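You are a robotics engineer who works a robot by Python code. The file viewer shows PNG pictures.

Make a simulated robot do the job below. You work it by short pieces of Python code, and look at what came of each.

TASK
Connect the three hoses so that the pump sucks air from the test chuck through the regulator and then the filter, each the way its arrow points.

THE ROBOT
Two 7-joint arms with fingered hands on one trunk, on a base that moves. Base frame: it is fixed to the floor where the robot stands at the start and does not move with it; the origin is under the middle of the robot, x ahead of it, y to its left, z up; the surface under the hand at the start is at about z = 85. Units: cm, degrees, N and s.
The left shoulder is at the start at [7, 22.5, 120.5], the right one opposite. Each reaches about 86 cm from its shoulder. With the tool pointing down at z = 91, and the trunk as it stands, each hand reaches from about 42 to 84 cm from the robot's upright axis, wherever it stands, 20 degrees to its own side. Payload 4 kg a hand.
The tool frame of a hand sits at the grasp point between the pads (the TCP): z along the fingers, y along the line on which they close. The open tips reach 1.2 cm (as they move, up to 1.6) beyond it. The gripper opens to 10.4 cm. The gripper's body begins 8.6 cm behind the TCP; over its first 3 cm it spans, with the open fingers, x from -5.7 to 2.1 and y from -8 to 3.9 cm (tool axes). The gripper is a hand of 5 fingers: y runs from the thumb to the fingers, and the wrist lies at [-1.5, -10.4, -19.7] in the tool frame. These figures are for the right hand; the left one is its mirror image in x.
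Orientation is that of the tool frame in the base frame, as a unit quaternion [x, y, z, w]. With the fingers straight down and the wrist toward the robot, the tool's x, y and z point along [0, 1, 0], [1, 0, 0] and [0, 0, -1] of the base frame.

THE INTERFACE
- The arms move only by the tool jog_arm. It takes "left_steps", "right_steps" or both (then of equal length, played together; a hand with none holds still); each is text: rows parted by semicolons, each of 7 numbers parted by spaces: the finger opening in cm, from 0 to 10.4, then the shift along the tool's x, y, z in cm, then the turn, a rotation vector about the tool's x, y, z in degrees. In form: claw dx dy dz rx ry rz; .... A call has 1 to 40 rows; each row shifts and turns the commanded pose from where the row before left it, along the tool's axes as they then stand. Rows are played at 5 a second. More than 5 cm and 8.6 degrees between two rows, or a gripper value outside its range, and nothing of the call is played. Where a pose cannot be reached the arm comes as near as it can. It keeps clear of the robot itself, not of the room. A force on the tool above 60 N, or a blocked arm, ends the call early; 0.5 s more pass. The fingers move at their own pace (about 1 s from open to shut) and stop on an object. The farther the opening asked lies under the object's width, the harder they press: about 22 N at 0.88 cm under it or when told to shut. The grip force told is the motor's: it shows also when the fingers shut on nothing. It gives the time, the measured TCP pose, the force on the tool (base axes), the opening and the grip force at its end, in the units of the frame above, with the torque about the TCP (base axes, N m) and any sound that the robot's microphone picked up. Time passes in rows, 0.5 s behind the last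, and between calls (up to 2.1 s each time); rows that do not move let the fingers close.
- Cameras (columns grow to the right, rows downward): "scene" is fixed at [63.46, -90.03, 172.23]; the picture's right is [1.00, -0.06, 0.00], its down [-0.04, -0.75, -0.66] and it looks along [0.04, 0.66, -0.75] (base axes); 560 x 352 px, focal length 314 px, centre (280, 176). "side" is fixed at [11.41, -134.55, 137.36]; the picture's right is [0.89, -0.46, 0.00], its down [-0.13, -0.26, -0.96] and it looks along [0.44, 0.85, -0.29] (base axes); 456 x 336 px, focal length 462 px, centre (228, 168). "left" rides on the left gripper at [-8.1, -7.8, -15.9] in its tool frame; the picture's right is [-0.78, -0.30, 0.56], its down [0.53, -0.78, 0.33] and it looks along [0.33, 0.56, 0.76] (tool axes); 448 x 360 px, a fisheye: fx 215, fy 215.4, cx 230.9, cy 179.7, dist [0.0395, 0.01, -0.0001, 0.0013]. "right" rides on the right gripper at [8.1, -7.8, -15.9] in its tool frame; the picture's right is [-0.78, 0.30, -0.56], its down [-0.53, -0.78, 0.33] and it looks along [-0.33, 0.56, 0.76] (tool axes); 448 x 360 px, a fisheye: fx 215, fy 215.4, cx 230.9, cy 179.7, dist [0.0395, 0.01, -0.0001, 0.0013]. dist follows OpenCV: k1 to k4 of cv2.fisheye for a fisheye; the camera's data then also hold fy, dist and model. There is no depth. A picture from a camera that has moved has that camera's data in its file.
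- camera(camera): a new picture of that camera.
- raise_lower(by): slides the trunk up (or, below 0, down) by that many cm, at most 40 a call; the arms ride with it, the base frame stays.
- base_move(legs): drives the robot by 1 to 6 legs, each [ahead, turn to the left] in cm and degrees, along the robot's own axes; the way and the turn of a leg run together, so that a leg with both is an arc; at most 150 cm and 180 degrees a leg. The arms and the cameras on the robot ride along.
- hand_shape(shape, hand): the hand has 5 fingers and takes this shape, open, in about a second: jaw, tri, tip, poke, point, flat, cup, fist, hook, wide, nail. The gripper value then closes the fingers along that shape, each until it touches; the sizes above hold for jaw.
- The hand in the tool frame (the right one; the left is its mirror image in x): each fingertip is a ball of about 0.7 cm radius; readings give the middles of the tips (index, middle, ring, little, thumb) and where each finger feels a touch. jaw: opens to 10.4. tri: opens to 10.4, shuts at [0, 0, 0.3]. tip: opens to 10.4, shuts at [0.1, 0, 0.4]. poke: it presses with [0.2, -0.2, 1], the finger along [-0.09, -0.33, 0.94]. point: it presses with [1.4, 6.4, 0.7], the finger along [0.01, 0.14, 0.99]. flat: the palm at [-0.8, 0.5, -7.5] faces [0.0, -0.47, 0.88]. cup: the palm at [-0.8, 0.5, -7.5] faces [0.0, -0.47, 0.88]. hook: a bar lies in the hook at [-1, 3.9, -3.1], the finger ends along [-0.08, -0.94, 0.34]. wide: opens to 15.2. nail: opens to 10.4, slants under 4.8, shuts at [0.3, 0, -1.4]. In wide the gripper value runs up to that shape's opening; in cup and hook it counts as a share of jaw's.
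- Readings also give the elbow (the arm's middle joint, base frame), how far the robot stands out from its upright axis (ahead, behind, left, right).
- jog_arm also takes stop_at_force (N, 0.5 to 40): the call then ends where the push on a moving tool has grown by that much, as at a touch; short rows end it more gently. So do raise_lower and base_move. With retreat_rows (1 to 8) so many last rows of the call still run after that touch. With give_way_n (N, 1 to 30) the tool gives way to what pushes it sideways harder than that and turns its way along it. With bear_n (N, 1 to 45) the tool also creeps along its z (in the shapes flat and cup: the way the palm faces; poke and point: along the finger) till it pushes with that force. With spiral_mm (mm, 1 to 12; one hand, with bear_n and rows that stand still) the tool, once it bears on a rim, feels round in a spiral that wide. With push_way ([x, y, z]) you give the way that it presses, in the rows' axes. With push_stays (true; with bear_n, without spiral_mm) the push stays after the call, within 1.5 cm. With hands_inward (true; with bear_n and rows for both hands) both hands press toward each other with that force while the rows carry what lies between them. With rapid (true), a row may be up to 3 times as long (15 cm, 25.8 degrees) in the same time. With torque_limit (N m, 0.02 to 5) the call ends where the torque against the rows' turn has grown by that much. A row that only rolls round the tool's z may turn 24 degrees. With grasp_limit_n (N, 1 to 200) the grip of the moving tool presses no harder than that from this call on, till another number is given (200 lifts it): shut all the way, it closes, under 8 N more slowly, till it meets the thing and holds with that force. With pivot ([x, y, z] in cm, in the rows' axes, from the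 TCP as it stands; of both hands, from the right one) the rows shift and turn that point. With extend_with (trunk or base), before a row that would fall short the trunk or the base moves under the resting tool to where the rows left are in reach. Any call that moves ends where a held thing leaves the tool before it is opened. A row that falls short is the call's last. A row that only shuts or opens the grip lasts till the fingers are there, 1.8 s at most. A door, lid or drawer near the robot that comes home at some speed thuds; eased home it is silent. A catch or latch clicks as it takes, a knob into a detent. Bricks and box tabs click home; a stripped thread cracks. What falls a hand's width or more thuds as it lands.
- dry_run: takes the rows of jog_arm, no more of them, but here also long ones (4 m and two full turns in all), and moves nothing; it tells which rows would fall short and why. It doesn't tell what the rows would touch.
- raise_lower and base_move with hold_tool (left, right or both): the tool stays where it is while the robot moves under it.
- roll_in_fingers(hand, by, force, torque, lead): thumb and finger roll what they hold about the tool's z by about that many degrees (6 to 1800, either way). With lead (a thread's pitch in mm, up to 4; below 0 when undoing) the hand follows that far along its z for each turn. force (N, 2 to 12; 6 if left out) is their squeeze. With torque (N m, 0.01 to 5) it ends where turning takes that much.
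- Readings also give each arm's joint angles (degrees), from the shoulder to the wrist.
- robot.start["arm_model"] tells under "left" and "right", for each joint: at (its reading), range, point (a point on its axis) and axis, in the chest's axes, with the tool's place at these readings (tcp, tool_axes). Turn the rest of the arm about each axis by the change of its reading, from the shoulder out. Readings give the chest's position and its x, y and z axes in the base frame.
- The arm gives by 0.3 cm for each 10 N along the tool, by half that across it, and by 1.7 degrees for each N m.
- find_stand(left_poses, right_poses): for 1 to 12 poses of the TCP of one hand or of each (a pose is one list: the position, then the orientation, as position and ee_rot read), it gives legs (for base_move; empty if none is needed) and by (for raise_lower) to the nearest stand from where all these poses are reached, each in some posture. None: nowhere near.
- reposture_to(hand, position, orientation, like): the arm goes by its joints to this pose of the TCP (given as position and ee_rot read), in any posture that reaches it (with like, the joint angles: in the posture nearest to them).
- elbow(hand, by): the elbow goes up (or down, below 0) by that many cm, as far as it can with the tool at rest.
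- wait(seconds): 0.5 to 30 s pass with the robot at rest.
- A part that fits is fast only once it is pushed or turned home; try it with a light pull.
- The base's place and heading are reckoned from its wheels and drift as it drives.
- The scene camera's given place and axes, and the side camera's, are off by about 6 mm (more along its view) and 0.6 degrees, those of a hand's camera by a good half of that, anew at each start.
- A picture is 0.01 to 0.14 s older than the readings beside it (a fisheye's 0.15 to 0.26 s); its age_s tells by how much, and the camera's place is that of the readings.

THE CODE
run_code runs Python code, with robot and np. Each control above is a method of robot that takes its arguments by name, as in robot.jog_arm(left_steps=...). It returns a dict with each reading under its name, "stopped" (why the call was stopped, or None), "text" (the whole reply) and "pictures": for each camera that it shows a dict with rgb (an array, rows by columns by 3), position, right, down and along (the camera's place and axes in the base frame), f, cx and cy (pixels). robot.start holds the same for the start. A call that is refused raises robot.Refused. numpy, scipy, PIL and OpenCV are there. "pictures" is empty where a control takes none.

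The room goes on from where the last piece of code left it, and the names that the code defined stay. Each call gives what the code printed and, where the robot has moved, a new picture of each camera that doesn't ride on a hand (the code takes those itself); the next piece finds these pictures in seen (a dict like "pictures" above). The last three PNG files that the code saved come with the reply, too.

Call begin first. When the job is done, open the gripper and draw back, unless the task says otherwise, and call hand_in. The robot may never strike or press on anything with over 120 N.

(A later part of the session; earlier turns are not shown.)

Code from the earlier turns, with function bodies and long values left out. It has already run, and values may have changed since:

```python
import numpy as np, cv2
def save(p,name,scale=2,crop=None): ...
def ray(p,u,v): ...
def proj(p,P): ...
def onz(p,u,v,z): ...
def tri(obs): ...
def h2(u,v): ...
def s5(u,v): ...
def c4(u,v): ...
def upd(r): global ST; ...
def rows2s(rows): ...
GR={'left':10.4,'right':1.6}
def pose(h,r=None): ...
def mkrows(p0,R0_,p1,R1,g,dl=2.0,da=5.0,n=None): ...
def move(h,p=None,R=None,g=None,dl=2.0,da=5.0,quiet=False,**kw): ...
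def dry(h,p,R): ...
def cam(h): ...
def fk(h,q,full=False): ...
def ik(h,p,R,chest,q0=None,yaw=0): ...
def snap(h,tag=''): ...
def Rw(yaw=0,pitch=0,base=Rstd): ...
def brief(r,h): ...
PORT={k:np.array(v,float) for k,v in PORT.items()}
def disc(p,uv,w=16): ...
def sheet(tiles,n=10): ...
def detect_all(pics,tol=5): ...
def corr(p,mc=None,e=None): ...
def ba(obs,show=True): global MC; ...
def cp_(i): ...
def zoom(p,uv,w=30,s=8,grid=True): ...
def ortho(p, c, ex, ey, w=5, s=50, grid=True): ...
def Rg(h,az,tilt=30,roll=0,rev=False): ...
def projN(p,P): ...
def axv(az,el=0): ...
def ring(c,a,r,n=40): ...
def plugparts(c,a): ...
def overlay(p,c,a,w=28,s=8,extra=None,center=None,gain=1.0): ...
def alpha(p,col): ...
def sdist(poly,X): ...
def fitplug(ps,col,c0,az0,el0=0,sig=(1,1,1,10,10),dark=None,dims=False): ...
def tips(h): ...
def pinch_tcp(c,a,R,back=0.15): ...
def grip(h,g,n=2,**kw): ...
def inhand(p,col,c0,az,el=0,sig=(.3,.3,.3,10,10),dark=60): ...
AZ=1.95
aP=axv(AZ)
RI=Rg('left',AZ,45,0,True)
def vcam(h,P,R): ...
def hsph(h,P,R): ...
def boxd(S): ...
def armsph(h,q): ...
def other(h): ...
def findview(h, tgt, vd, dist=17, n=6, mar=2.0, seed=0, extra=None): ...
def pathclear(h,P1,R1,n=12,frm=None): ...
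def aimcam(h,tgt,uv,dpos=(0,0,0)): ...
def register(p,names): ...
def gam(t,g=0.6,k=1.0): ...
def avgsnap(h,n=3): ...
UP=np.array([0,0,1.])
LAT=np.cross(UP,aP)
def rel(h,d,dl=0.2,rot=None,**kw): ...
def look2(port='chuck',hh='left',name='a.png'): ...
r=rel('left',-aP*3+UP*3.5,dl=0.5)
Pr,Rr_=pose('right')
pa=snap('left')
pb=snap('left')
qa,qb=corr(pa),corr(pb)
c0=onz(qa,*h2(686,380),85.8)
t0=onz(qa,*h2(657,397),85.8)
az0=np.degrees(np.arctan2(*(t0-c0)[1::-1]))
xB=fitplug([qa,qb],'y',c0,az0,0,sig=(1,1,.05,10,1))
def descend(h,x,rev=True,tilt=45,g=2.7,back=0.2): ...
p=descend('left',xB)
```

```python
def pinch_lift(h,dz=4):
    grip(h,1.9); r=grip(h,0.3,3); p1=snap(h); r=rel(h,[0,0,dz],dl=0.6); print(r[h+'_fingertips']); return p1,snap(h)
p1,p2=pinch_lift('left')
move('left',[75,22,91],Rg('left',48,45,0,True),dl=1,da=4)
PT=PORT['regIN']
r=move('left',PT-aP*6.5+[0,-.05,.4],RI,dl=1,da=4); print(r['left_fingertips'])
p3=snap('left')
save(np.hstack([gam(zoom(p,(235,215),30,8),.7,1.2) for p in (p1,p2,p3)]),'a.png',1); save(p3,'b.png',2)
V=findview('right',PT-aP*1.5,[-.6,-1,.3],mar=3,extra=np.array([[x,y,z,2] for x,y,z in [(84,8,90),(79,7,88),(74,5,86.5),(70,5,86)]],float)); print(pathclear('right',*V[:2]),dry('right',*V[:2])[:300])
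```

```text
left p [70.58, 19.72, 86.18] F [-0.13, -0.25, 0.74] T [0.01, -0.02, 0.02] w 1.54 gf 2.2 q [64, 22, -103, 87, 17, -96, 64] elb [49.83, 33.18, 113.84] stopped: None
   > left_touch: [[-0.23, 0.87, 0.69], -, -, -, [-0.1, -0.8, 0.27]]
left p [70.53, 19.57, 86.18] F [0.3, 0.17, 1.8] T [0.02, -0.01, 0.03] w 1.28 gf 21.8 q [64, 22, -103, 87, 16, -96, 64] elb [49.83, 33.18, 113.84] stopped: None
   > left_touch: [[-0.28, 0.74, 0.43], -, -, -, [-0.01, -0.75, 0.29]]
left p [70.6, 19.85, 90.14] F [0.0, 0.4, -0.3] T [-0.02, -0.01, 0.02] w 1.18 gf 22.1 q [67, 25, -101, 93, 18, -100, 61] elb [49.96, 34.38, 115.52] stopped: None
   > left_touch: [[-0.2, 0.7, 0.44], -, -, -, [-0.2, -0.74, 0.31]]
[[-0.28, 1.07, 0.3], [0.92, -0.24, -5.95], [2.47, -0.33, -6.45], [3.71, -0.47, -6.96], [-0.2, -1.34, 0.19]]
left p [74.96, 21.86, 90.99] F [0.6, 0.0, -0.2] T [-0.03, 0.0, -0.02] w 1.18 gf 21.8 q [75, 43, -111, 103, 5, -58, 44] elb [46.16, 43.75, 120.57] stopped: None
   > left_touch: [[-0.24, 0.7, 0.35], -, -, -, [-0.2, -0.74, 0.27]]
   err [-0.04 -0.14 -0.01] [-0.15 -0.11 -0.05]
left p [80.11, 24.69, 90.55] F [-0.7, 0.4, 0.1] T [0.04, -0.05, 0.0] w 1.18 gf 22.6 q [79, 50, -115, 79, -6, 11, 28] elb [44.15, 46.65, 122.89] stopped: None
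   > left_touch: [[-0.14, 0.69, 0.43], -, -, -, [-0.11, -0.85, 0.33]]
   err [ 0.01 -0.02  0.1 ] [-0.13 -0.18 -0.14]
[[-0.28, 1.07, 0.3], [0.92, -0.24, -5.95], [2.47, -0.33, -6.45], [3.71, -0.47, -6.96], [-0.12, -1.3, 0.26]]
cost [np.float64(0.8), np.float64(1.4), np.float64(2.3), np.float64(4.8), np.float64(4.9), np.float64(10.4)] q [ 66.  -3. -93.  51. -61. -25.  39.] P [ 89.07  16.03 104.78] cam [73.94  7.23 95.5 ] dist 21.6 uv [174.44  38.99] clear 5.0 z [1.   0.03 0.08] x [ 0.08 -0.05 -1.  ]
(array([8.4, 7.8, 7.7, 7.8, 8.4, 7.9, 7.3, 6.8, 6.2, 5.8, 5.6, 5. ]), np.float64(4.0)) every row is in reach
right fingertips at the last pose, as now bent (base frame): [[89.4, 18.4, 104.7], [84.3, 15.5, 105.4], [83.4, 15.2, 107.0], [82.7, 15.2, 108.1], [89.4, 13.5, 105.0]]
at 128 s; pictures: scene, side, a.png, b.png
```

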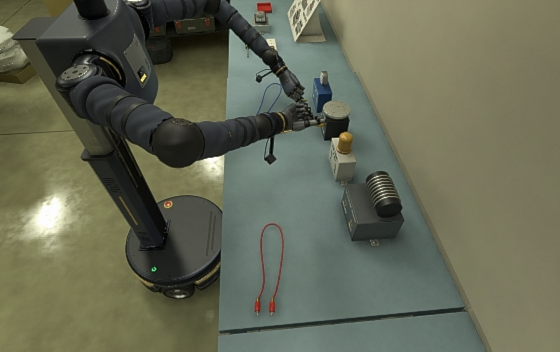

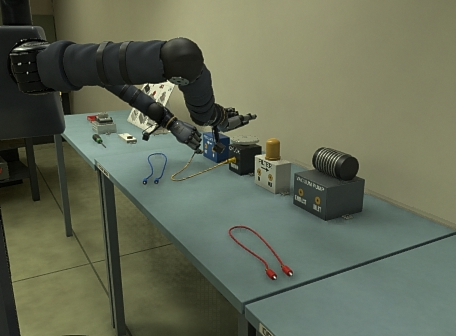

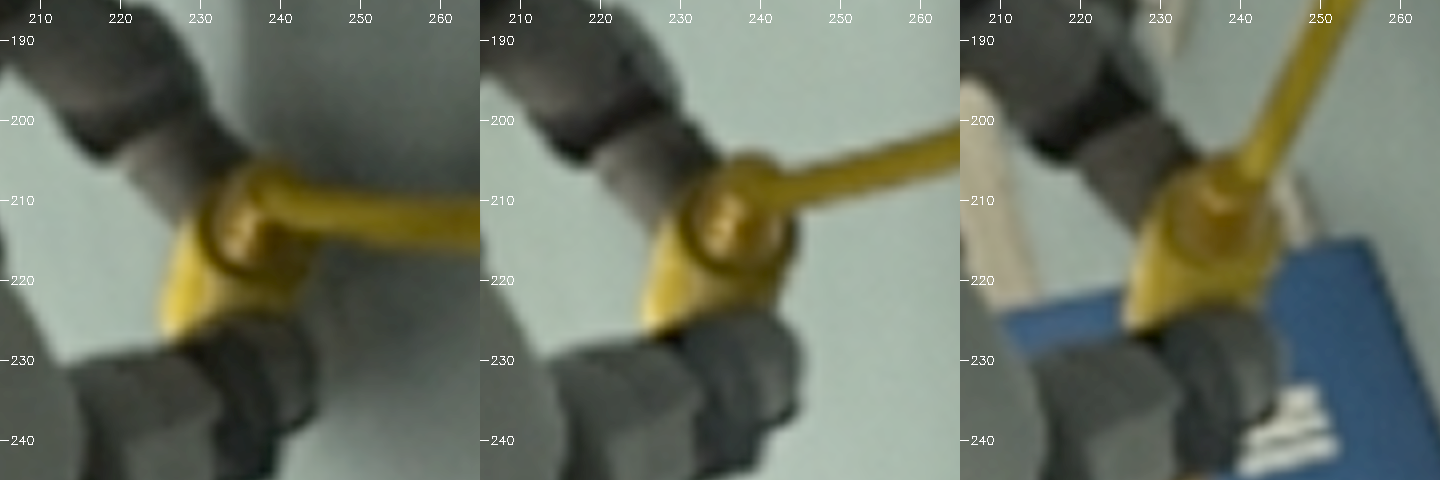

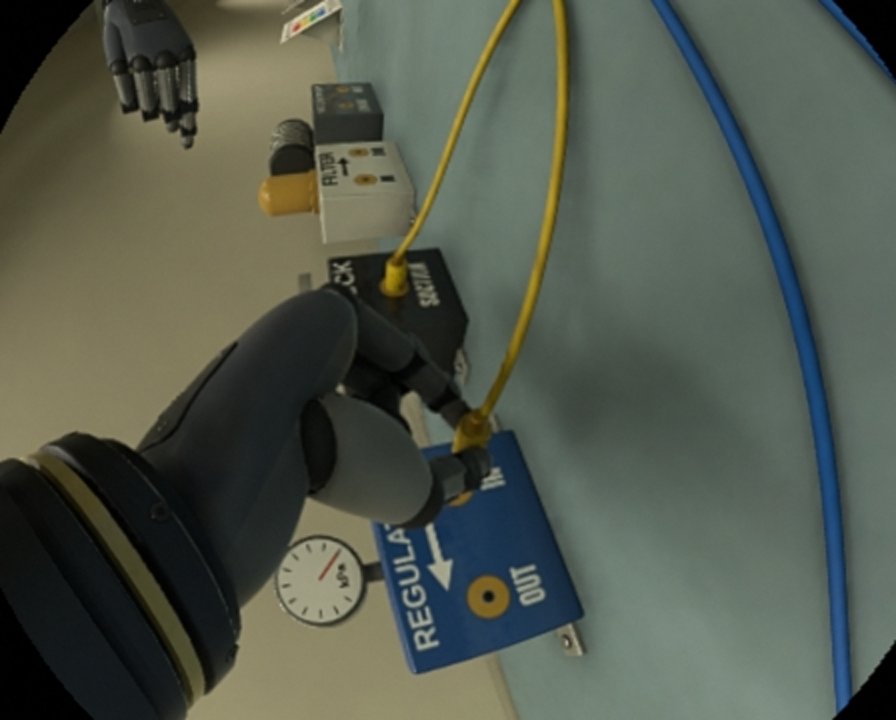

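```python
ex=np.r_[np.array([[x,y,z,2] for x,y,z in [(84,8,90),(79,7,88),(74,5,86.5),(70,5,86)]],float),hsph('left',PT-aP*1.2+[0,0,.4],RI)]
V=findview('right',PT-aP*1.5,[-.6,-1,.3],mar=3,extra=ex); pc=pathclear('right',*V[:2]); t=dry('right',*V[:2]); print(pc,t[:300])
if pc[0].min()>2.5 and pc[1]>2.5 and t.startswith('every'):
    move('right',V[0],V[1],dl=1.5)
    move('left',PT-aP*3.2+[0,-.07,.45],RI,dl=0.5,stop_at_force=3)
    pr=avgsnap('right'); qr=register(pr,['regIN']); pl=avgsnap('left'); ql=register(pl,['regOUT'])
    c=PT-aP*2.75;a=aP
    save(np.hstack([gam(ortho(qr,PT-2*aP,aP,UP,4,90),0.6,1.3),gam(overlay(ql,c,a,24,15,extra=[ring(PT,aP,1.15)]),.6,1.3),gam(overlay(qr,c,a,24,15,extra=[ring(PT,aP,.28)]),.6,1.3)]),'a.png',0.9)
    save(pr,'b.png',2)
```

```text
cost [np.float64(1.1), np.float64(1.4), np.float64(1.9), np.float64(4.8), np.float64(4.9), np.float64(10.4)] q [ 65.  -0. -89.  53. -59. -23.  44.] P [ 89.7   14.2  104.38] cam [73.42  6.74 95.9 ] dist 22.4 uv [159.49  38.58] clear 4.6 z [ 1.    0.01 -0.04] x [-0.04  0.07 -1.  ]
(array([8.4, 7.7, 7.5, 7.4, 7.8, 7.9, 7.3, 6.8, 6.3, 5.8, 5.1, 4.6]), np.float64(5.6)) every row is in reach
right fingertips at the last pose, as now bent (base frame): [[90.0, 16.5, 104.6], [85.0, 13.6, 105.5], [84.3, 13.2, 107.1], [83.7, 13.0, 108.3], [90.0, 11.7, 104.3]]
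right p [89.6, 14.23, 104.48] F [-0.5, 0.3, -0.3] T [-0.02, 0.03, 0.01] w 3.36 gf 0.0 q [68, 0, -96, 53, -56, -26, 48] elb [52.45, -20.41, 115.58] stopped: None
   > left_touch: [[-0.15, 0.65, 0.35], -, -, -, [-0.09, -0.81, 0.33]]
   err [-0.1   0.03  0.1 ] [-0.1   0.08 -0.21]
left p [83.5, 24.82, 90.37] F [-0.5, -0.8, 0.8] T [0.01, -0.01, -0.02] w 1.22 gf 22.2 q [78, 45, -114, 70, -5, 16, 29] elb [46.35, 44.41, 122.37] stopped: None
   > left_touch: [[-0.19, 0.73, 0.41], -, -, -, [-0.25, -0.74, 0.39]]
   err [ 0.11  0.02 -0.13] [ 0.04 -0.18  0.05]
at 134 s; pictures: scene, side, a.png, b.png
```

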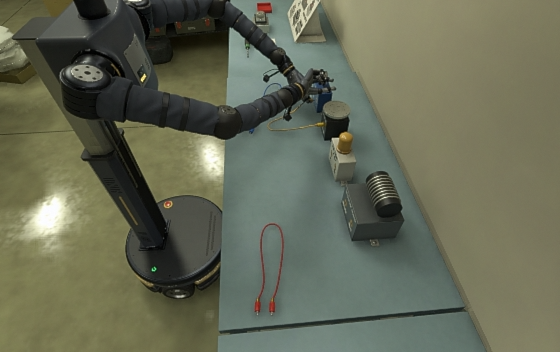

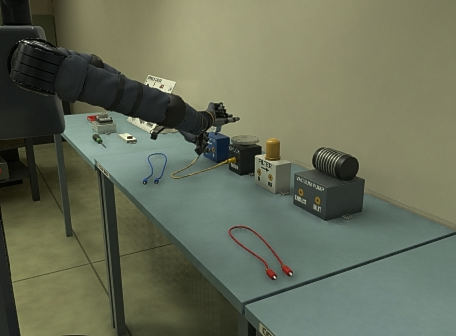

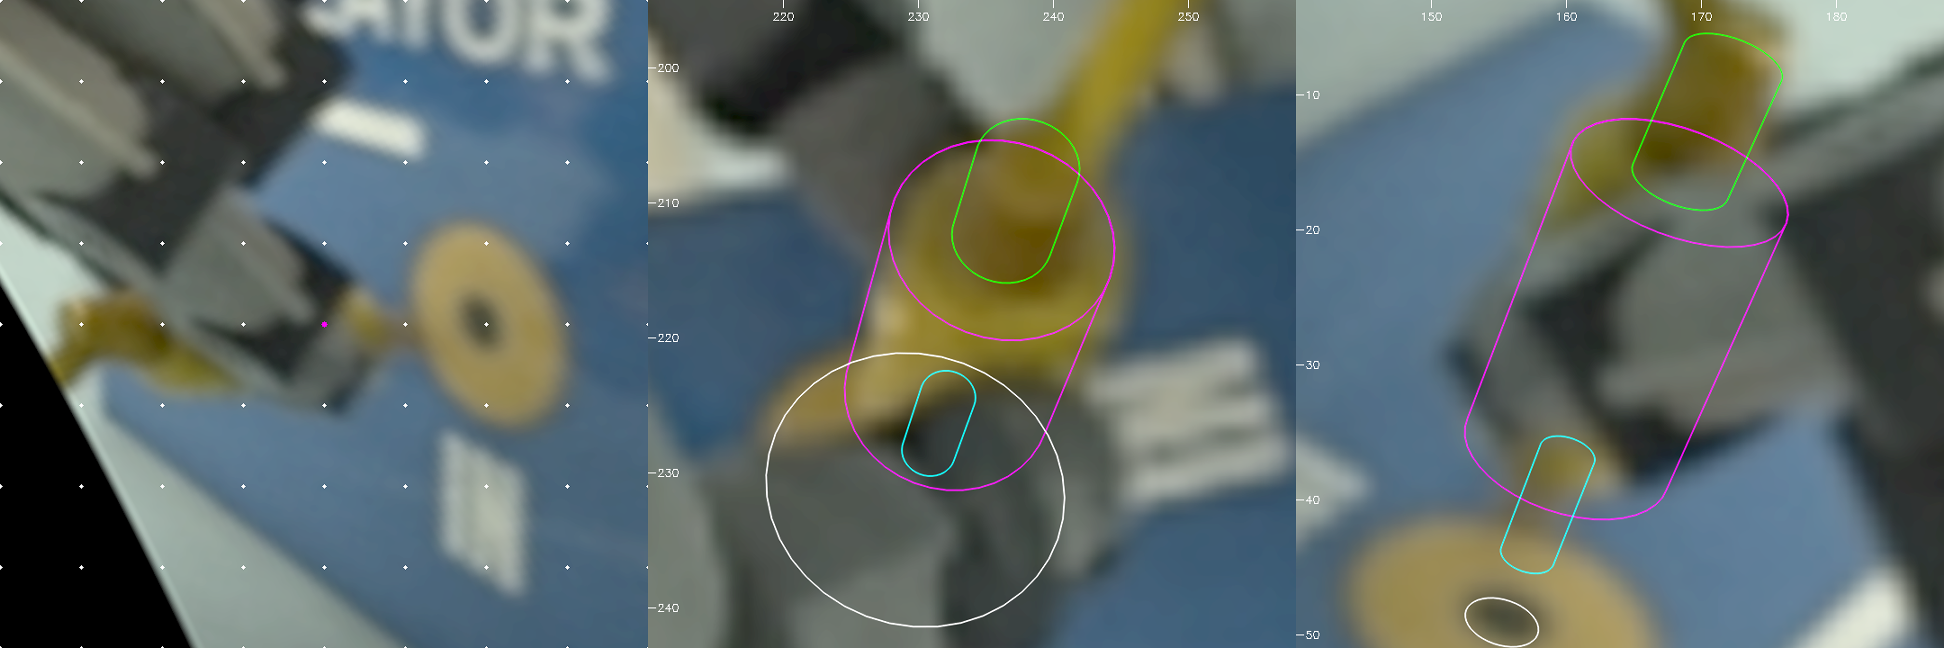

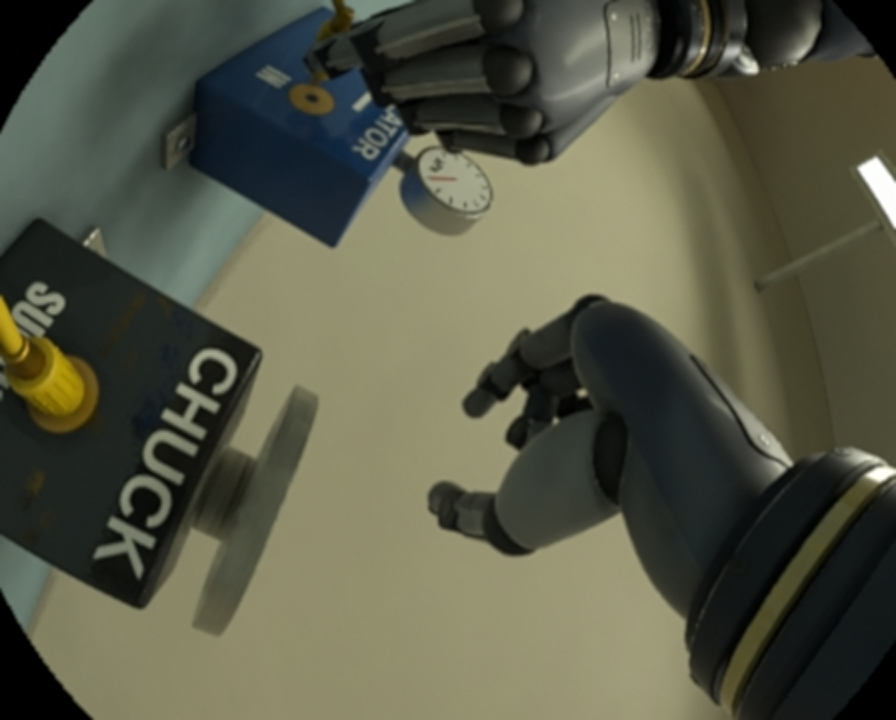

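```python
def solve_off(c,views):
    J=[];b=[]
    for q,duv in views:
        J.append(np.array([(projN(q,c+0.05*e)-projN(q,c))/0.05 for e in (aP,LAT,UP)]).T); b+=list(duv)
    J=np.vstack(J); x=np.linalg.lstsq(J,np.array(b,float),rcond=None)[0]; print('axial,lat,up',x,'res',J@x-b); return x
o=solve_off(c,[(ql,(1.2,1.0)),(qr,(-0.8,-1.9))])
rel('left',-o[1]*LAT-o[2]*UP)
r=rel('left',aP*1.3,dl=0.1,stop_at_force=4)
def look2(port,hh='left',name='a.png'):
    pr=avgsnap(other(hh),2); pl=avgsnap(hh,2)
    q=dict(qr);q['rgb']=pr['rgb']
    A=gam(ortho(q,PORT[port]-2*aP,aP,UP,4,90),0.6,1.3)
    save(np.hstack([A,gam(zoom(pl,(235 if hh=='left' else 222,215),30,12),.6,1.3)]),name,1)
look2('regIN')
```

```text
axial,lat,up [-0.04  0.13 -0.13] res [ 0.57 -0.27  0.44  0.45]
left p [83.51, 24.67, 90.48] F [-0.7, -0.6, 0.1] T [0.02, 0.01, 0.0] w 1.22 gf 21.9 q [78, 45, -114, 70, -5, 15, 29] elb [46.06, 44.42, 122.16] stopped: None
   > left_touch: [[-0.17, 0.72, 0.36], -, -, -, [-0.19, -0.89, 0.23]]
left p [84.4, 24.74, 90.55] F [-1.8, 0.1, -0.1] T [0.02, 0.02, -0.03] w 1.17 gf 22.5 q [78, 43, -114, 67, -5, 17, 29] elb [46.62, 43.67, 122.16] stopped: stopped in row 13 (left hand): the force on the tool changed by as much as was asked; the commanded pose now lies on the row's line, as far along as the tool got
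   > left_touch: [[-0.22, 0.65, 0.27], -, -, -, [-0.33, -0.76, 0.29]]
   > stopped in row 13 (left hand): the force on the tool changed by as much as was asked; the commanded pose now lies on the row's line, as far along as the tool got
at 138 s; pictures: scene, side, a.png
```

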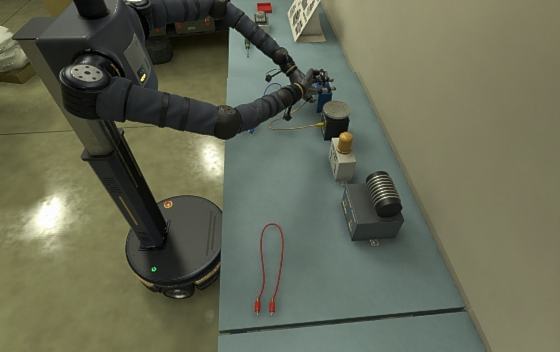

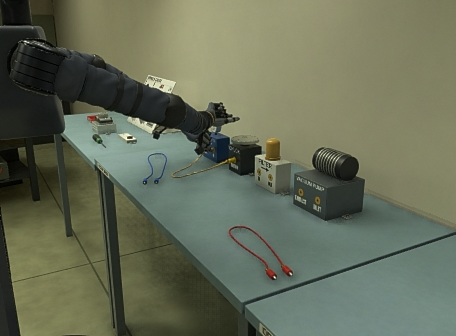

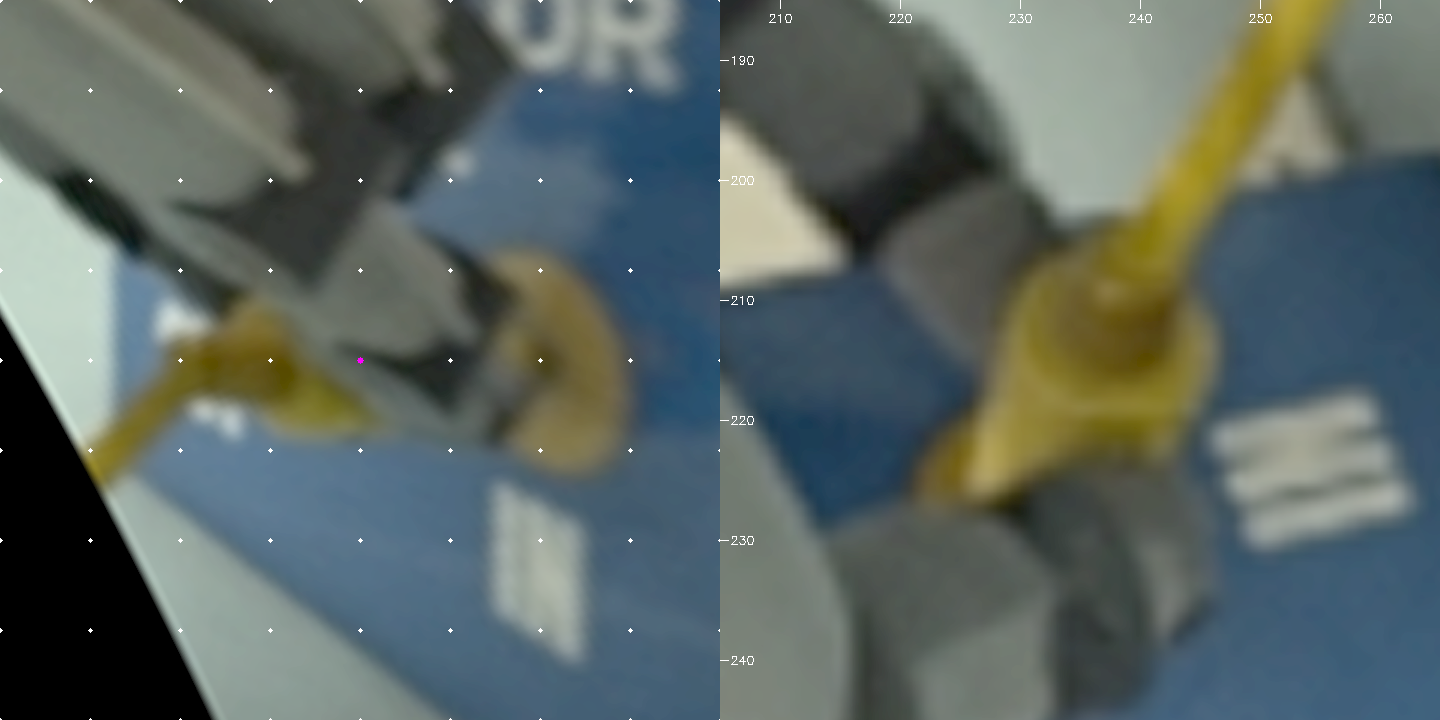

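```python
r=rel('left',aP*1.2,dl=0.1,stop_at_force=13)
look2('regIN')
```

```text
left p [85.25, 24.69, 90.46] F [-10.6, 0.2, 2.5] T [-0.01, 0.04, 0.02] w 1.27 gf 22.3 q [78, 42, -114, 64, -5, 19, 30] elb [47.03, 43.07, 121.84] stopped: None
   > left_touch: [[-0.34, 0.63, 0.33], -, -, -, [-0.23, -0.96, 0.31]]
   > heard: snap
at 140 s; pictures: scene, side, a.png
```

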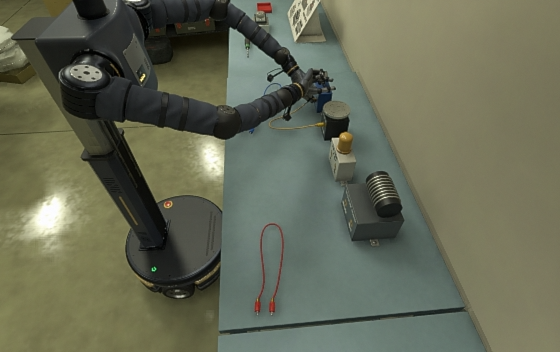

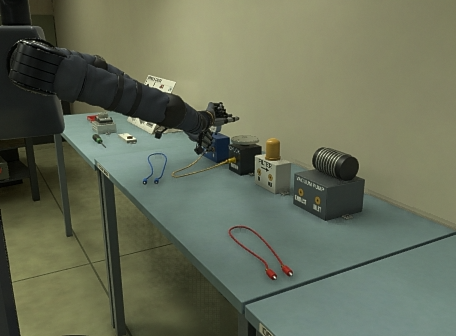

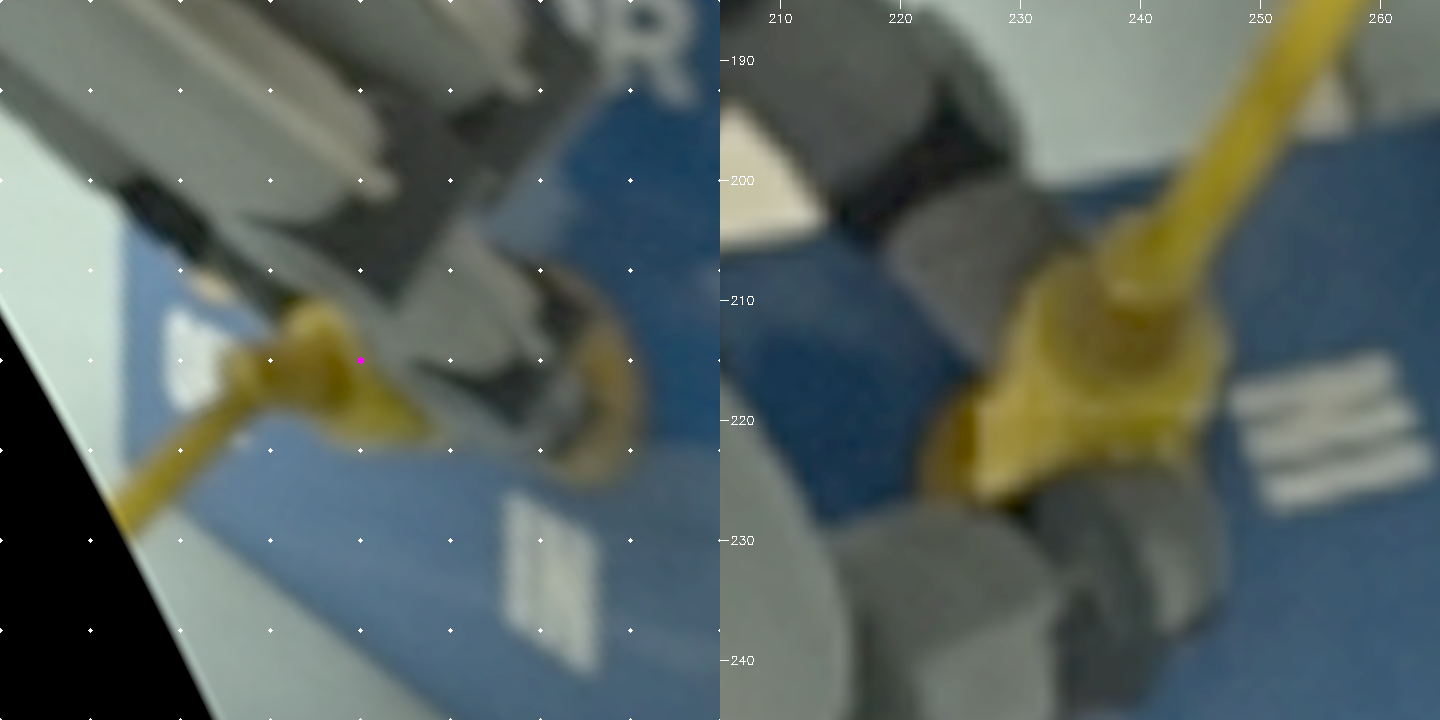

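```python
def meanF(h):
    r=upd(robot.wait(seconds=0.6)); return np.array(r[h+'_mean force'])
def pulltest(h,target=2.5):
    F=meanF(h)@aP; log=[round(F,1)]; tot=0
    for i in range(7):
        d=float(np.clip((target+0.3-F)/17,0.08,0.5)); tot+=d
        P,R=pose(h); r=upd(robot.jog_arm(**{h+'_steps':rows2s(mkrows(P,R,P-aP*d,R,GR[h],0.1,3))}))
        if 'heard' in r['text']: brief(r,h)
        F=meanF(h)@aP; log.append((round(d,2),round(F,1)))
        if F>target or tot>1.5: break
    print('pull log',log); return F
def release(h):
    grip(h,3.2,3); return rel(h,-aP*3+UP*3.5,dl=0.5)
F=pulltest('left')
if F>2:
    rel('left',aP*0.25,dl=0.1); release('left')
look2('regIN')
```

```text
pull log [np.float64(-9.4), (0.5, np.float64(-1.5)), (0.25, np.float64(2.9))]
left p [85.13, 24.77, 90.46] F [-2.7, 0.3, 0.7] T [0.0, 0.03, 0.03] w 1.25 gf 22.1 q [78, 42, -114, 65, -5, 18, 30] elb [46.8, 43.33, 121.92] stopped: None
   > left_touch: [[-0.24, 0.59, 0.36], -, -, -, [-0.07, -0.85, 0.34]]
left p [85.15, 24.8, 90.48] F [-0.32, 0.04, 0.21] T [0.02, -0.03, 0.0] w 2.97 gf 0.1 q [78, 42, -114, 65, -5, 18, 30] elb [47.05, 43.58, 122.31] stopped: None
left p [82.28, 24.6, 93.98] F [0.4, 0.6, -0.1] T [-0.01, 0.0, 0.03] w 2.97 gf 0.0 q [86, 48, -120, 78, -6, 12, 34] elb [45.3, 45.73, 125.37] stopped: None
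at 150 s; pictures: scene, side, a.png
```

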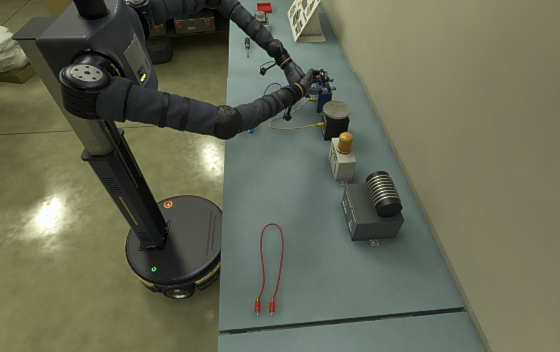

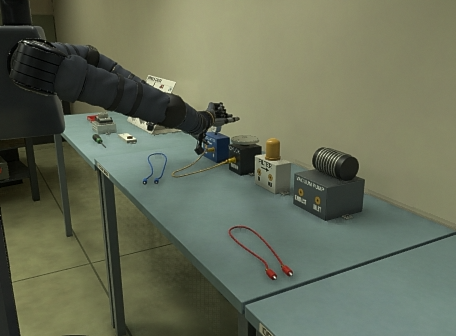

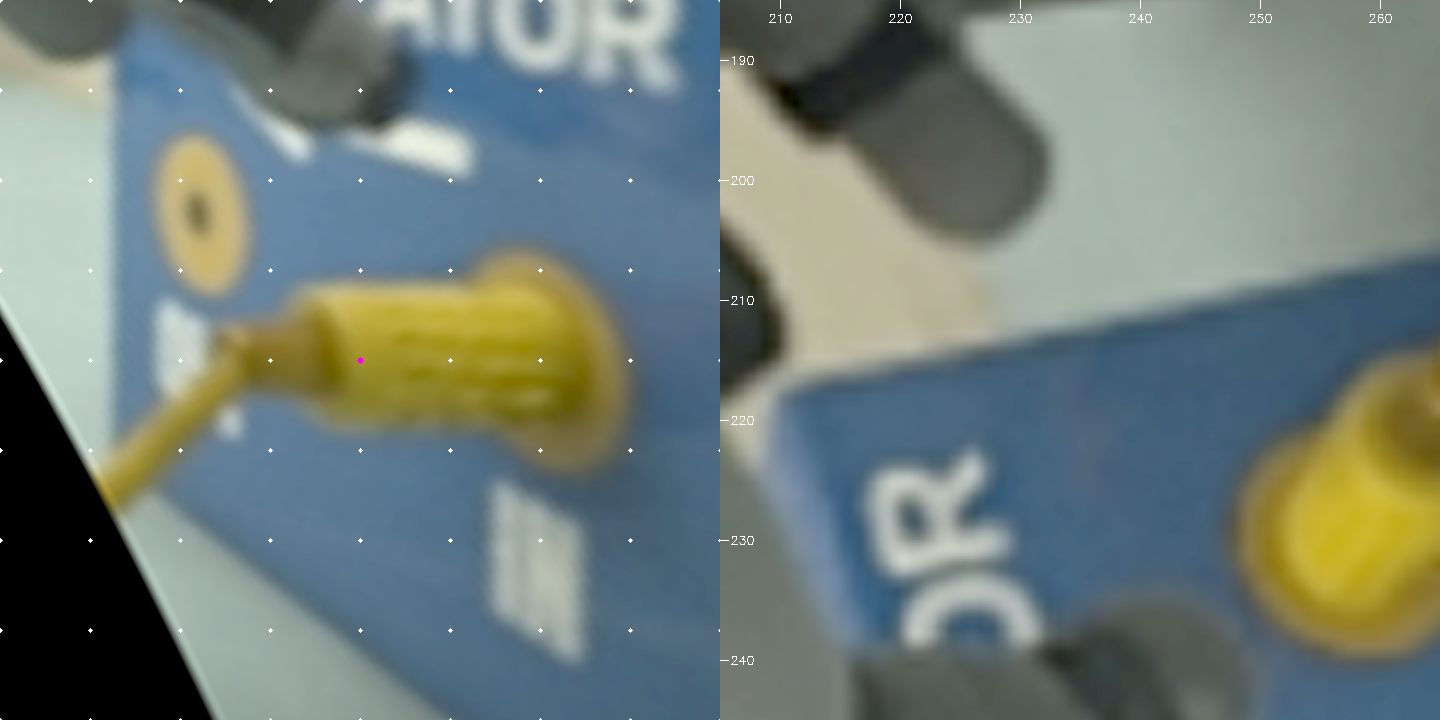

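```python
Pr,Rr_=pose('right')
move('right',[80,-25,110],dl=2)
move('left',[74,26,99],Rg('left',45,30,0,True))
move('left',[62,24,97],Rw(0,0)); pa=snap('left')
Rb=Rg('left',-120,35)
print(dry('left',[58,11.5,92],Rb)[:300],pathclear('left',[58,11.5,92],Rb))
move('left',[58,11.5,92],Rb); pb=snap('left')
save(pa,'a.png',2);save(pb,'b.png',2)
```

```text
right p [79.94, -25.21, 109.87] F [-0.4, 0.0, 0.3] T [0.0, -0.02, -0.04] w 3.36 gf 0.1 q [69, 66, -93, 100, -104, -21, 96] elb [36.2, -51.72, 122.66] stopped: None
   err [-0.06 -0.21 -0.13] [ 0.08 -0.    0.08]
left p [73.94, 25.96, 99.11] F [-0.3, -0.1, 0.4] T [0.02, 0.01, -0.01] w 2.97 gf 0.2 q [106, 52, -133, 109, 35, -35, 39] elb [43.21, 47.32, 132.96] stopped: None
   err [-0.06 -0.04  0.11] [0.01 0.52 0.11]
left p [62.01, 24.09, 96.87] F [0.8, 0.0, 0.0] T [-0.03, -0.02, 0.01] w 2.97 gf 0.0 q [91, 65, -114, 128, 36, -61, 82] elb [37.66, 51.42, 126.87] stopped: None
   err [ 0.01  0.09 -0.13] [ 0.24 -0.24  0.  ]
every row is in reach
left fingertips at the last pose, as now bent (base frame): [[59.9, 10.1, 91.7], [59.3, 14.6, 95.4], [60.0, 16.4, 95.2], [60.5, 17.6, 95.0], [55.9, 12.5, 91.8]] (array([9.8, 9.3, 8.9, 8.4, 8. , 7.5, 7.1, 6.6, 6.2, 5.8, 5.4, 5. ]), np.float64(34.8))
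left p [58.02, 11.49, 92.1] F [-0.1, 0.1, -0.2] T [0.0, 0.0, -0.02] w 2.97 gf 0.0 q [87, 56, -125, 112, 103, -8, 15] elb [41.49, 49.0, 124.89] stopped: None
   err [ 0.02 -0.01  0.1 ] [-0.09  0.02  0.02]
at 162 s; pictures: scene, side, a.png, b.png
```

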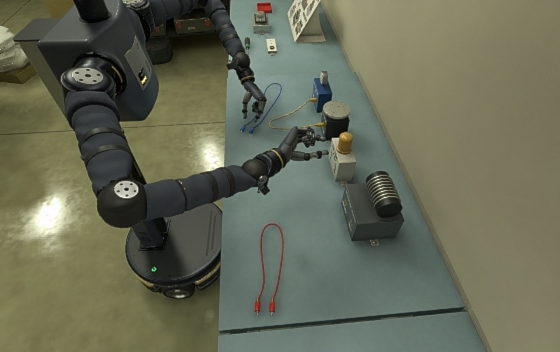

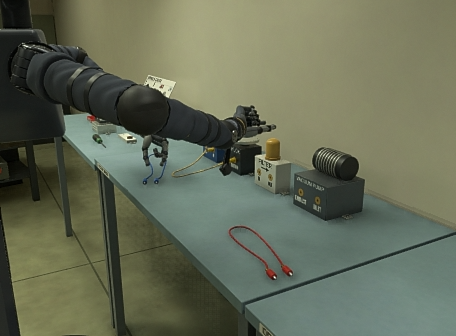

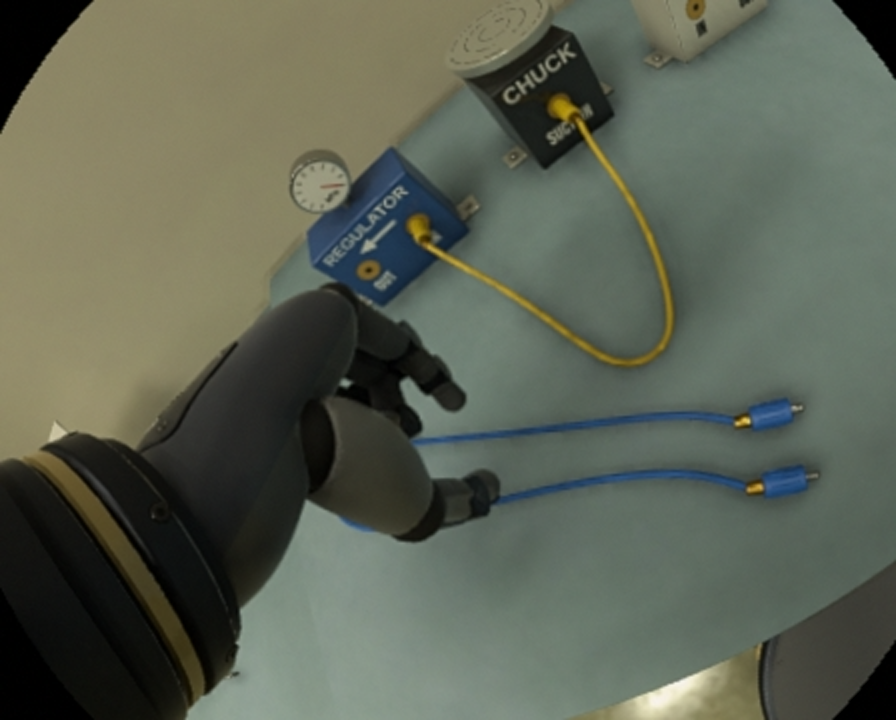

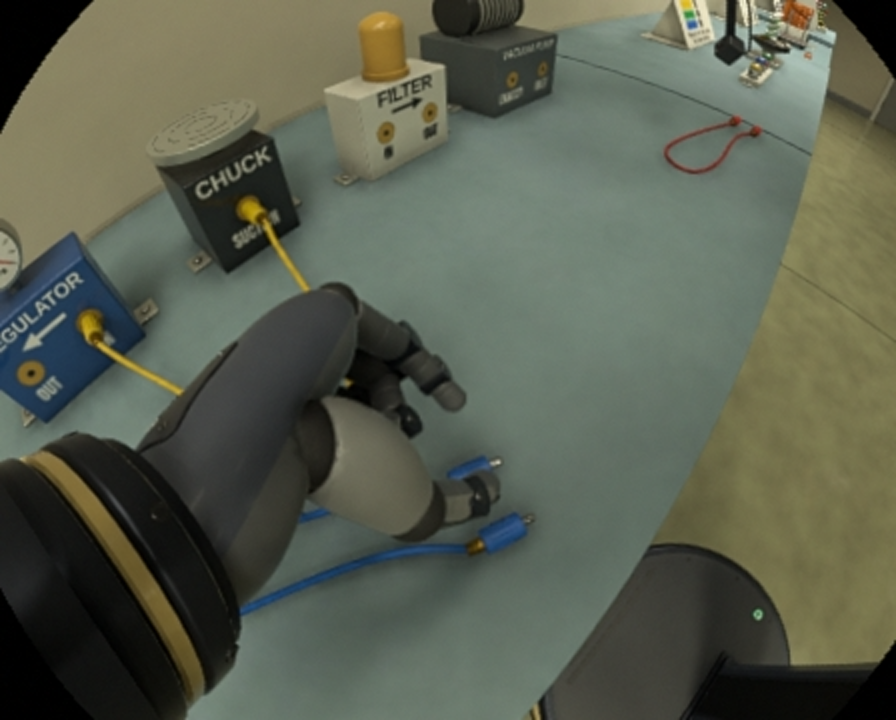

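```python
qa,qb=register(pa,['regOUT']),corr(pb)
def guess(q,cu,tu):
    c0=onz(q,*h2(*cu),85.8); t0=onz(q,*h2(*tu),85.8); return c0,np.degrees(np.arctan2(*(t0-c0)[1::-1]))
c0,az0=guess(qa,(770,414),(801,408)); x1=fitplug([qa,qb],'b',c0,az0,0,sig=(1,1,.03,10,1),dark=75); print(c0,az0,x1)
c0,az0=guess(qa,(784,482),(817,475)); x2=fitplug([qa,qb],'b',c0,az0,0,sig=(1,1,.03,10,1)); print(c0,az0,x2)
save(sheet([overlay(q,x[:3],axv(*x[3:5]),gain=1.3,w=22) for q in (qa,qb) for x in (x1,x2)],4),'a.png',1)
p=descend('left',x1,rev=False,tilt=30)
save(gam(overlay(corr(p),x1[:3],axv(*x1[3:5]),45,8),.7),'b.png',1)
```

```text
[58.21 10.69 85.8 ] -112.85320390896474 [  58.2    10.83   85.78 -112.89    0.18]
[54.47 12.07 85.8 ] -110.56788946420978 [  54.45   12.21   85.74 -110.99    1.13]
left p [58.51, 11.16, 86.32] F [0.3, -0.3, 0.4] T [0.02, 0.02, 0.01] w 2.52 gf 0.0 q [63, 56, -104, 110, 44, -17, 65] elb [39.53, 48.94, 117.69] stopped: stopped in row 13 (left hand): the force on the tool changed by as much as was asked; the commanded pose now lies on the row's line, as far along as the tool got
   > left_touch: [-, -, -, -, [0.49, -2.42, 1.12]]
   > stopped in row 13 (left hand): the force on the tool changed by as much as was asked; the commanded pose now lies on the row's line, as far along as the tool got
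   err [0.12 0.01 0.61] [ 0.11 -0.15  0.04]
(array([60.4 , 10.17, 85.99]), array([56.41, 11.92, 86.11]))
at 168 s; pictures: scene, side, a.png, b.png
```

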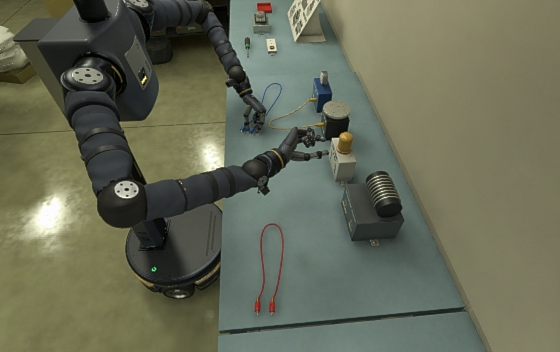

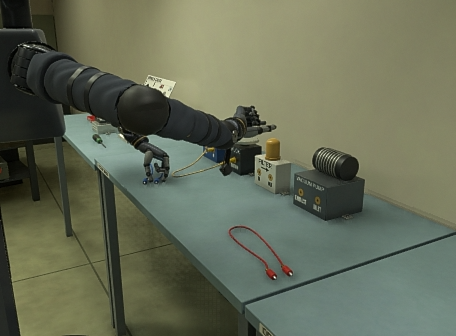

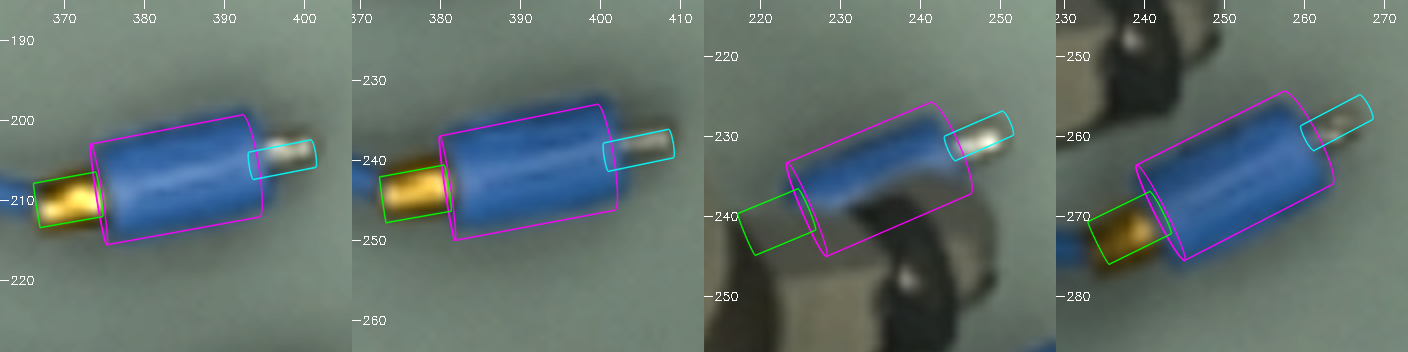

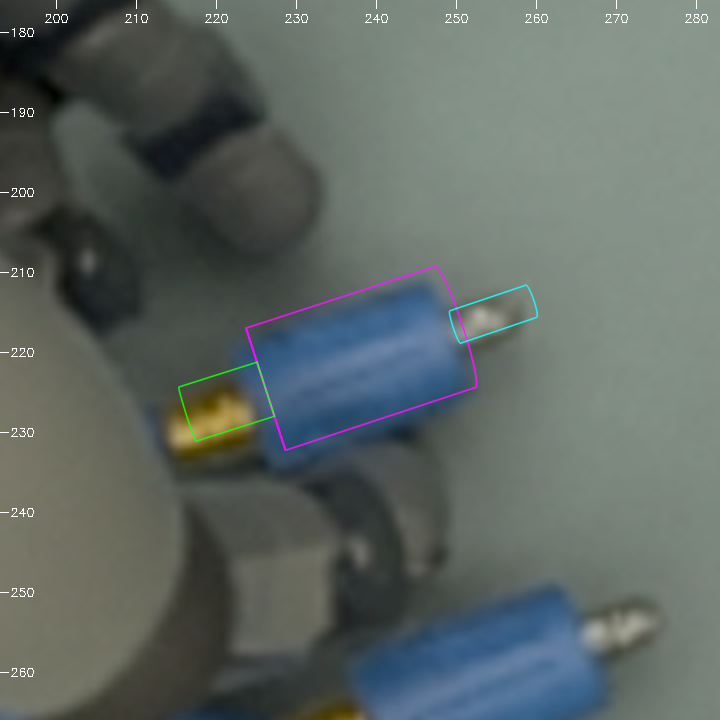

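```python
tp,tR=pose('left')
rel('left',-0.15*tR[:,1]+[0,0,-0.1]-0.08*axv(x1[3]),dl=0.1)
p1,p2=pinch_lift('left',5)
def fit_in_hand(p,h,col,az,dark=75,sig=(.3,.3,.3,10,10)):
    tp,tR=p['tool']; q=corr(p); x=fitplug([q],col,tp+tR@[0,-.05,.4]+.2*axv(az),az,0,sig=sig,dark=dark); print(x,'in tool',tR.T@(x[:3]-tp)); return q,x
t=[]
for p in (p1,p2):
    q,x=fit_in_hand(p,'left','b',x1[3],sig=(.1,.1,.1,10,3)); t.append(gam(overlay(q,x[:3],axv(*x[3:5]),36,8),.7))
save(np.hstack(t),'a.png',1)
```

```text
left p [58.45, 11.29, 86.21] F [0.6, -0.3, 3.2] T [-0.01, 0.06, 0.0] w 2.64 gf 0.1 q [63, 57, -104, 110, 43, -17, 64] elb [39.3, 49.08, 117.83] stopped: None
   > left_touch: [-, -, -, -, [0.57, -2.35, 1.13]]
left p [58.41, 11.37, 86.15] F [-0.19, 0.44, 1.13] T [-0.04, -0.01, 0.0] w 1.99 gf 3.2 q [63, 57, -104, 110, 43, -17, 64] elb [39.3, 49.08, 117.83] stopped: None
   > left_touch: [[-0.12, 0.65, 0.38], -, -, -, [0.04, -0.81, 0.31]]
left p [58.4, 11.37, 86.19] F [-0.08, -0.02, 0.63] T [0.04, 0.01, 0.01] w 1.54 gf 9.5 q [63, 57, -104, 110, 43, -17, 64] elb [39.3, 49.08, 117.83] stopped: None
   > left_touch: [[-0.05, 0.63, 0.33], -, -, -, [0.04, -0.75, 0.28]]
left p [58.52, 11.3, 91.13] F [0.0, 1.3, 0.1] T [0.0, 0.0, 0.0] w 1.5 gf 9.8 q [70, 60, -105, 117, 50, -21, 62] elb [39.0, 49.96, 120.57] stopped: None
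   > left_touch: [[0.08, 0.71, 0.28], -, -, -, [-0.01, -0.68, 0.3]]
[[-0.09, 1.11, 0.23], [0.78, -0.24, -5.95], [2.51, -0.41, -6.47], [3.66, -0.45, -6.94], [0.01, -1.19, 0.21]]
[  58.22   10.9    85.9  -113.81   -1.34] in tool [-0.29  0.02  0.5 ]
[  58.31   10.98   90.72 -112.76   -0.24] in tool [-0.12 -0.07  0.54]
at 173 s; pictures: scene, side, a.png
```

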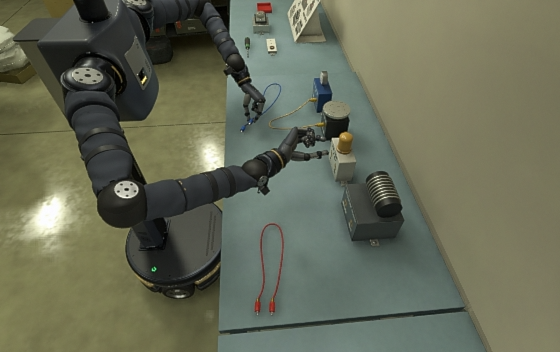

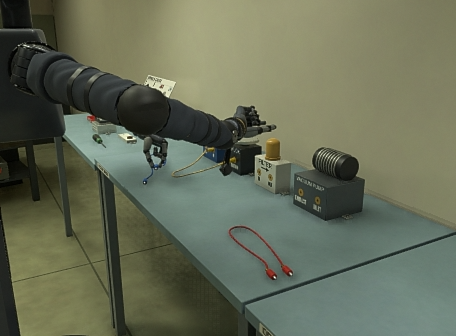

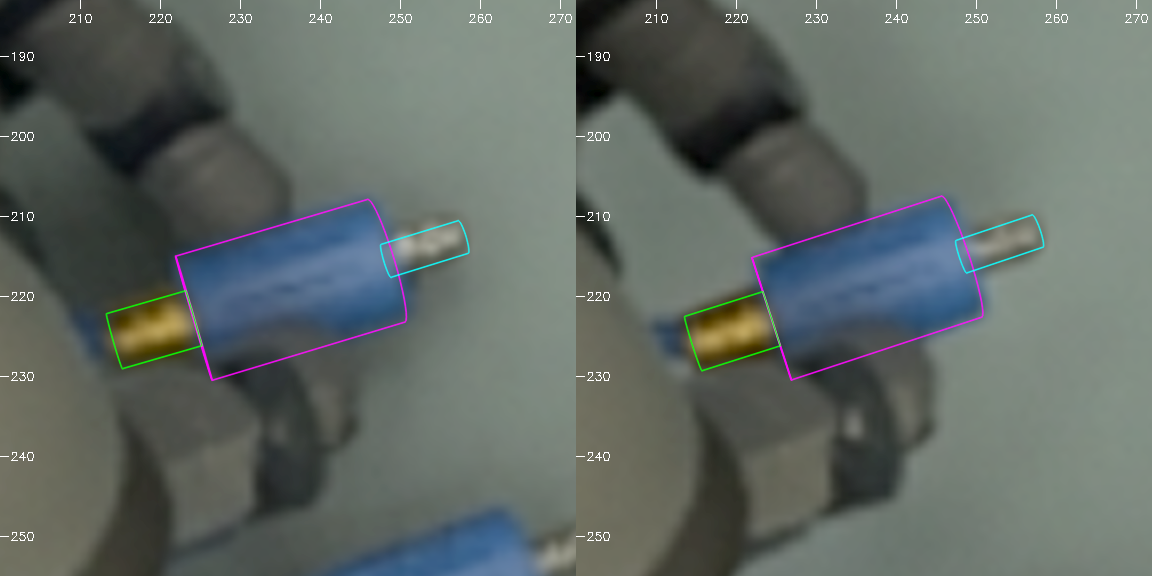

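```python
PT=PORT['regOUT']; RF=Rg('left',AZ,30)
W1=([67,25,94],Rg('left',-60,30)); W2=(PT-aP*7+[0,0,1.5],RF)
print(dry('left',*W1)[:100],pathclear('left',*W1),pathclear('left',*W2,frm=(np.array(W1[0]),W1[1])))
move('left',*W1,dl=1.2,da=4); move('left',*W2,dl=1.2,da=4)
move('left',PT-aP*5+[0,0,.5],RF,dl=0.5)
p3=snap('left'); save(p3,'b.png',2)
ex=np.r_[np.array([[x,y,z,2] for x,y,z in [(84,8,90),(79,7,88),(74,8,86.5),(70,10,86),(84,25,90),(78,21,88)]],float),hsph('left',PT-aP*1.2+[0,0,.4],RF)]
V=findview('right',PT-aP*1.5,[-.6,-1,.25],mar=3,extra=ex); pc=pathclear('right',*V[:2]); t=dry('right',*V[:2]); print(pc,t[:300])
```

```text
every row is in reach
left fingertips at the last pose, as now bent (base frame): [[68.0, 25.4, 93.8 (array([4.1, 4.3, 4.6, 4.9, 5.1, 5.4, 5.6, 5.9, 6.2, 6.4, 6.7, 6.9]), np.float64(34.8)) (array([6.9, 6.7, 6.5, 6.3, 6.1, 5.9, 5.7, 5.5, 5.3, 5. , 4.8, 4.6]), np.float64(35.7))
left p [66.96, 24.98, 94.08] F [-0.7, 0.4, -0.1] T [0.02, 0.05, -0.01] w 1.38 gf 9.9 q [54, 69, -81, 120, 20, -51, 116] elb [33.05, 52.63, 119.46] stopped: None
   > left_touch: [[-0.02, 0.67, 0.51], -, -, -, [-0.04, -0.68, 0.34]]
   err [-0.04 -0.02  0.08] [-0.43  0.16  0.14]
left p [79.34, 31.29, 91.67] F [0.0, 0.1, -0.7] T [-0.01, -0.03, -0.03] w 1.26 gf 9.8 q [56, 36, -72, 83, 19, -94, 147] elb [45.28, 40.52, 112.53] stopped: None
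   > left_touch: [[0.04, 0.71, 0.54], -, -, -, [0.06, -0.69, 0.38]]
   err [ 0.09 -0.01 -0.01] [ 0.27 -0.01  0.14]
left p [81.19, 31.35, 90.82] F [0.3, 0.2, -0.7] T [0.02, 0.04, 0.07] w 1.26 gf 10.0 q [56, 34, -72, 78, 18, -91, 146] elb [45.95, 39.11, 112.42] stopped: None
   > left_touch: [[-0.01, 0.7, 0.47], -, -, -, [0.02, -0.71, 0.39]]
   err [-0.06 -0.02  0.14] [-0.19 -0.27 -0.34]
cost [np.float64(6.2), np.float64(6.6), np.float64(8.4), np.float64(13.8), np.float64(20.5), np.float64(21.0)] q [  76.    7. -113.   67.  -48.  -44.   84.] P [ 87.13   9.18 102.32] cam [68.68  6.06 95.8 ] dist 30.6 uv [116.24  39.4 ] clear 2.9 z [ 0.96  0.04 -0.27] x [-0.26  0.5  -0.82]
(array([13.4, 11.2,  9.1,  7.8,  6.4,  5.5,  4.7,  5.4,  6.8,  4.8,  3.7,
        2.9]), np.float64(5.7)) every row is in reach
right fingertips at the last pose, as now bent (base frame): [[87.7, 11.3, 103.5], [82.8, 8.3, 104.2], [82.4, 7.2, 105.6], [82.1, 6.4, 106.7], [87.1, 7.1, 101.1]]
at 181 s; pictures: scene, side, b.png
```

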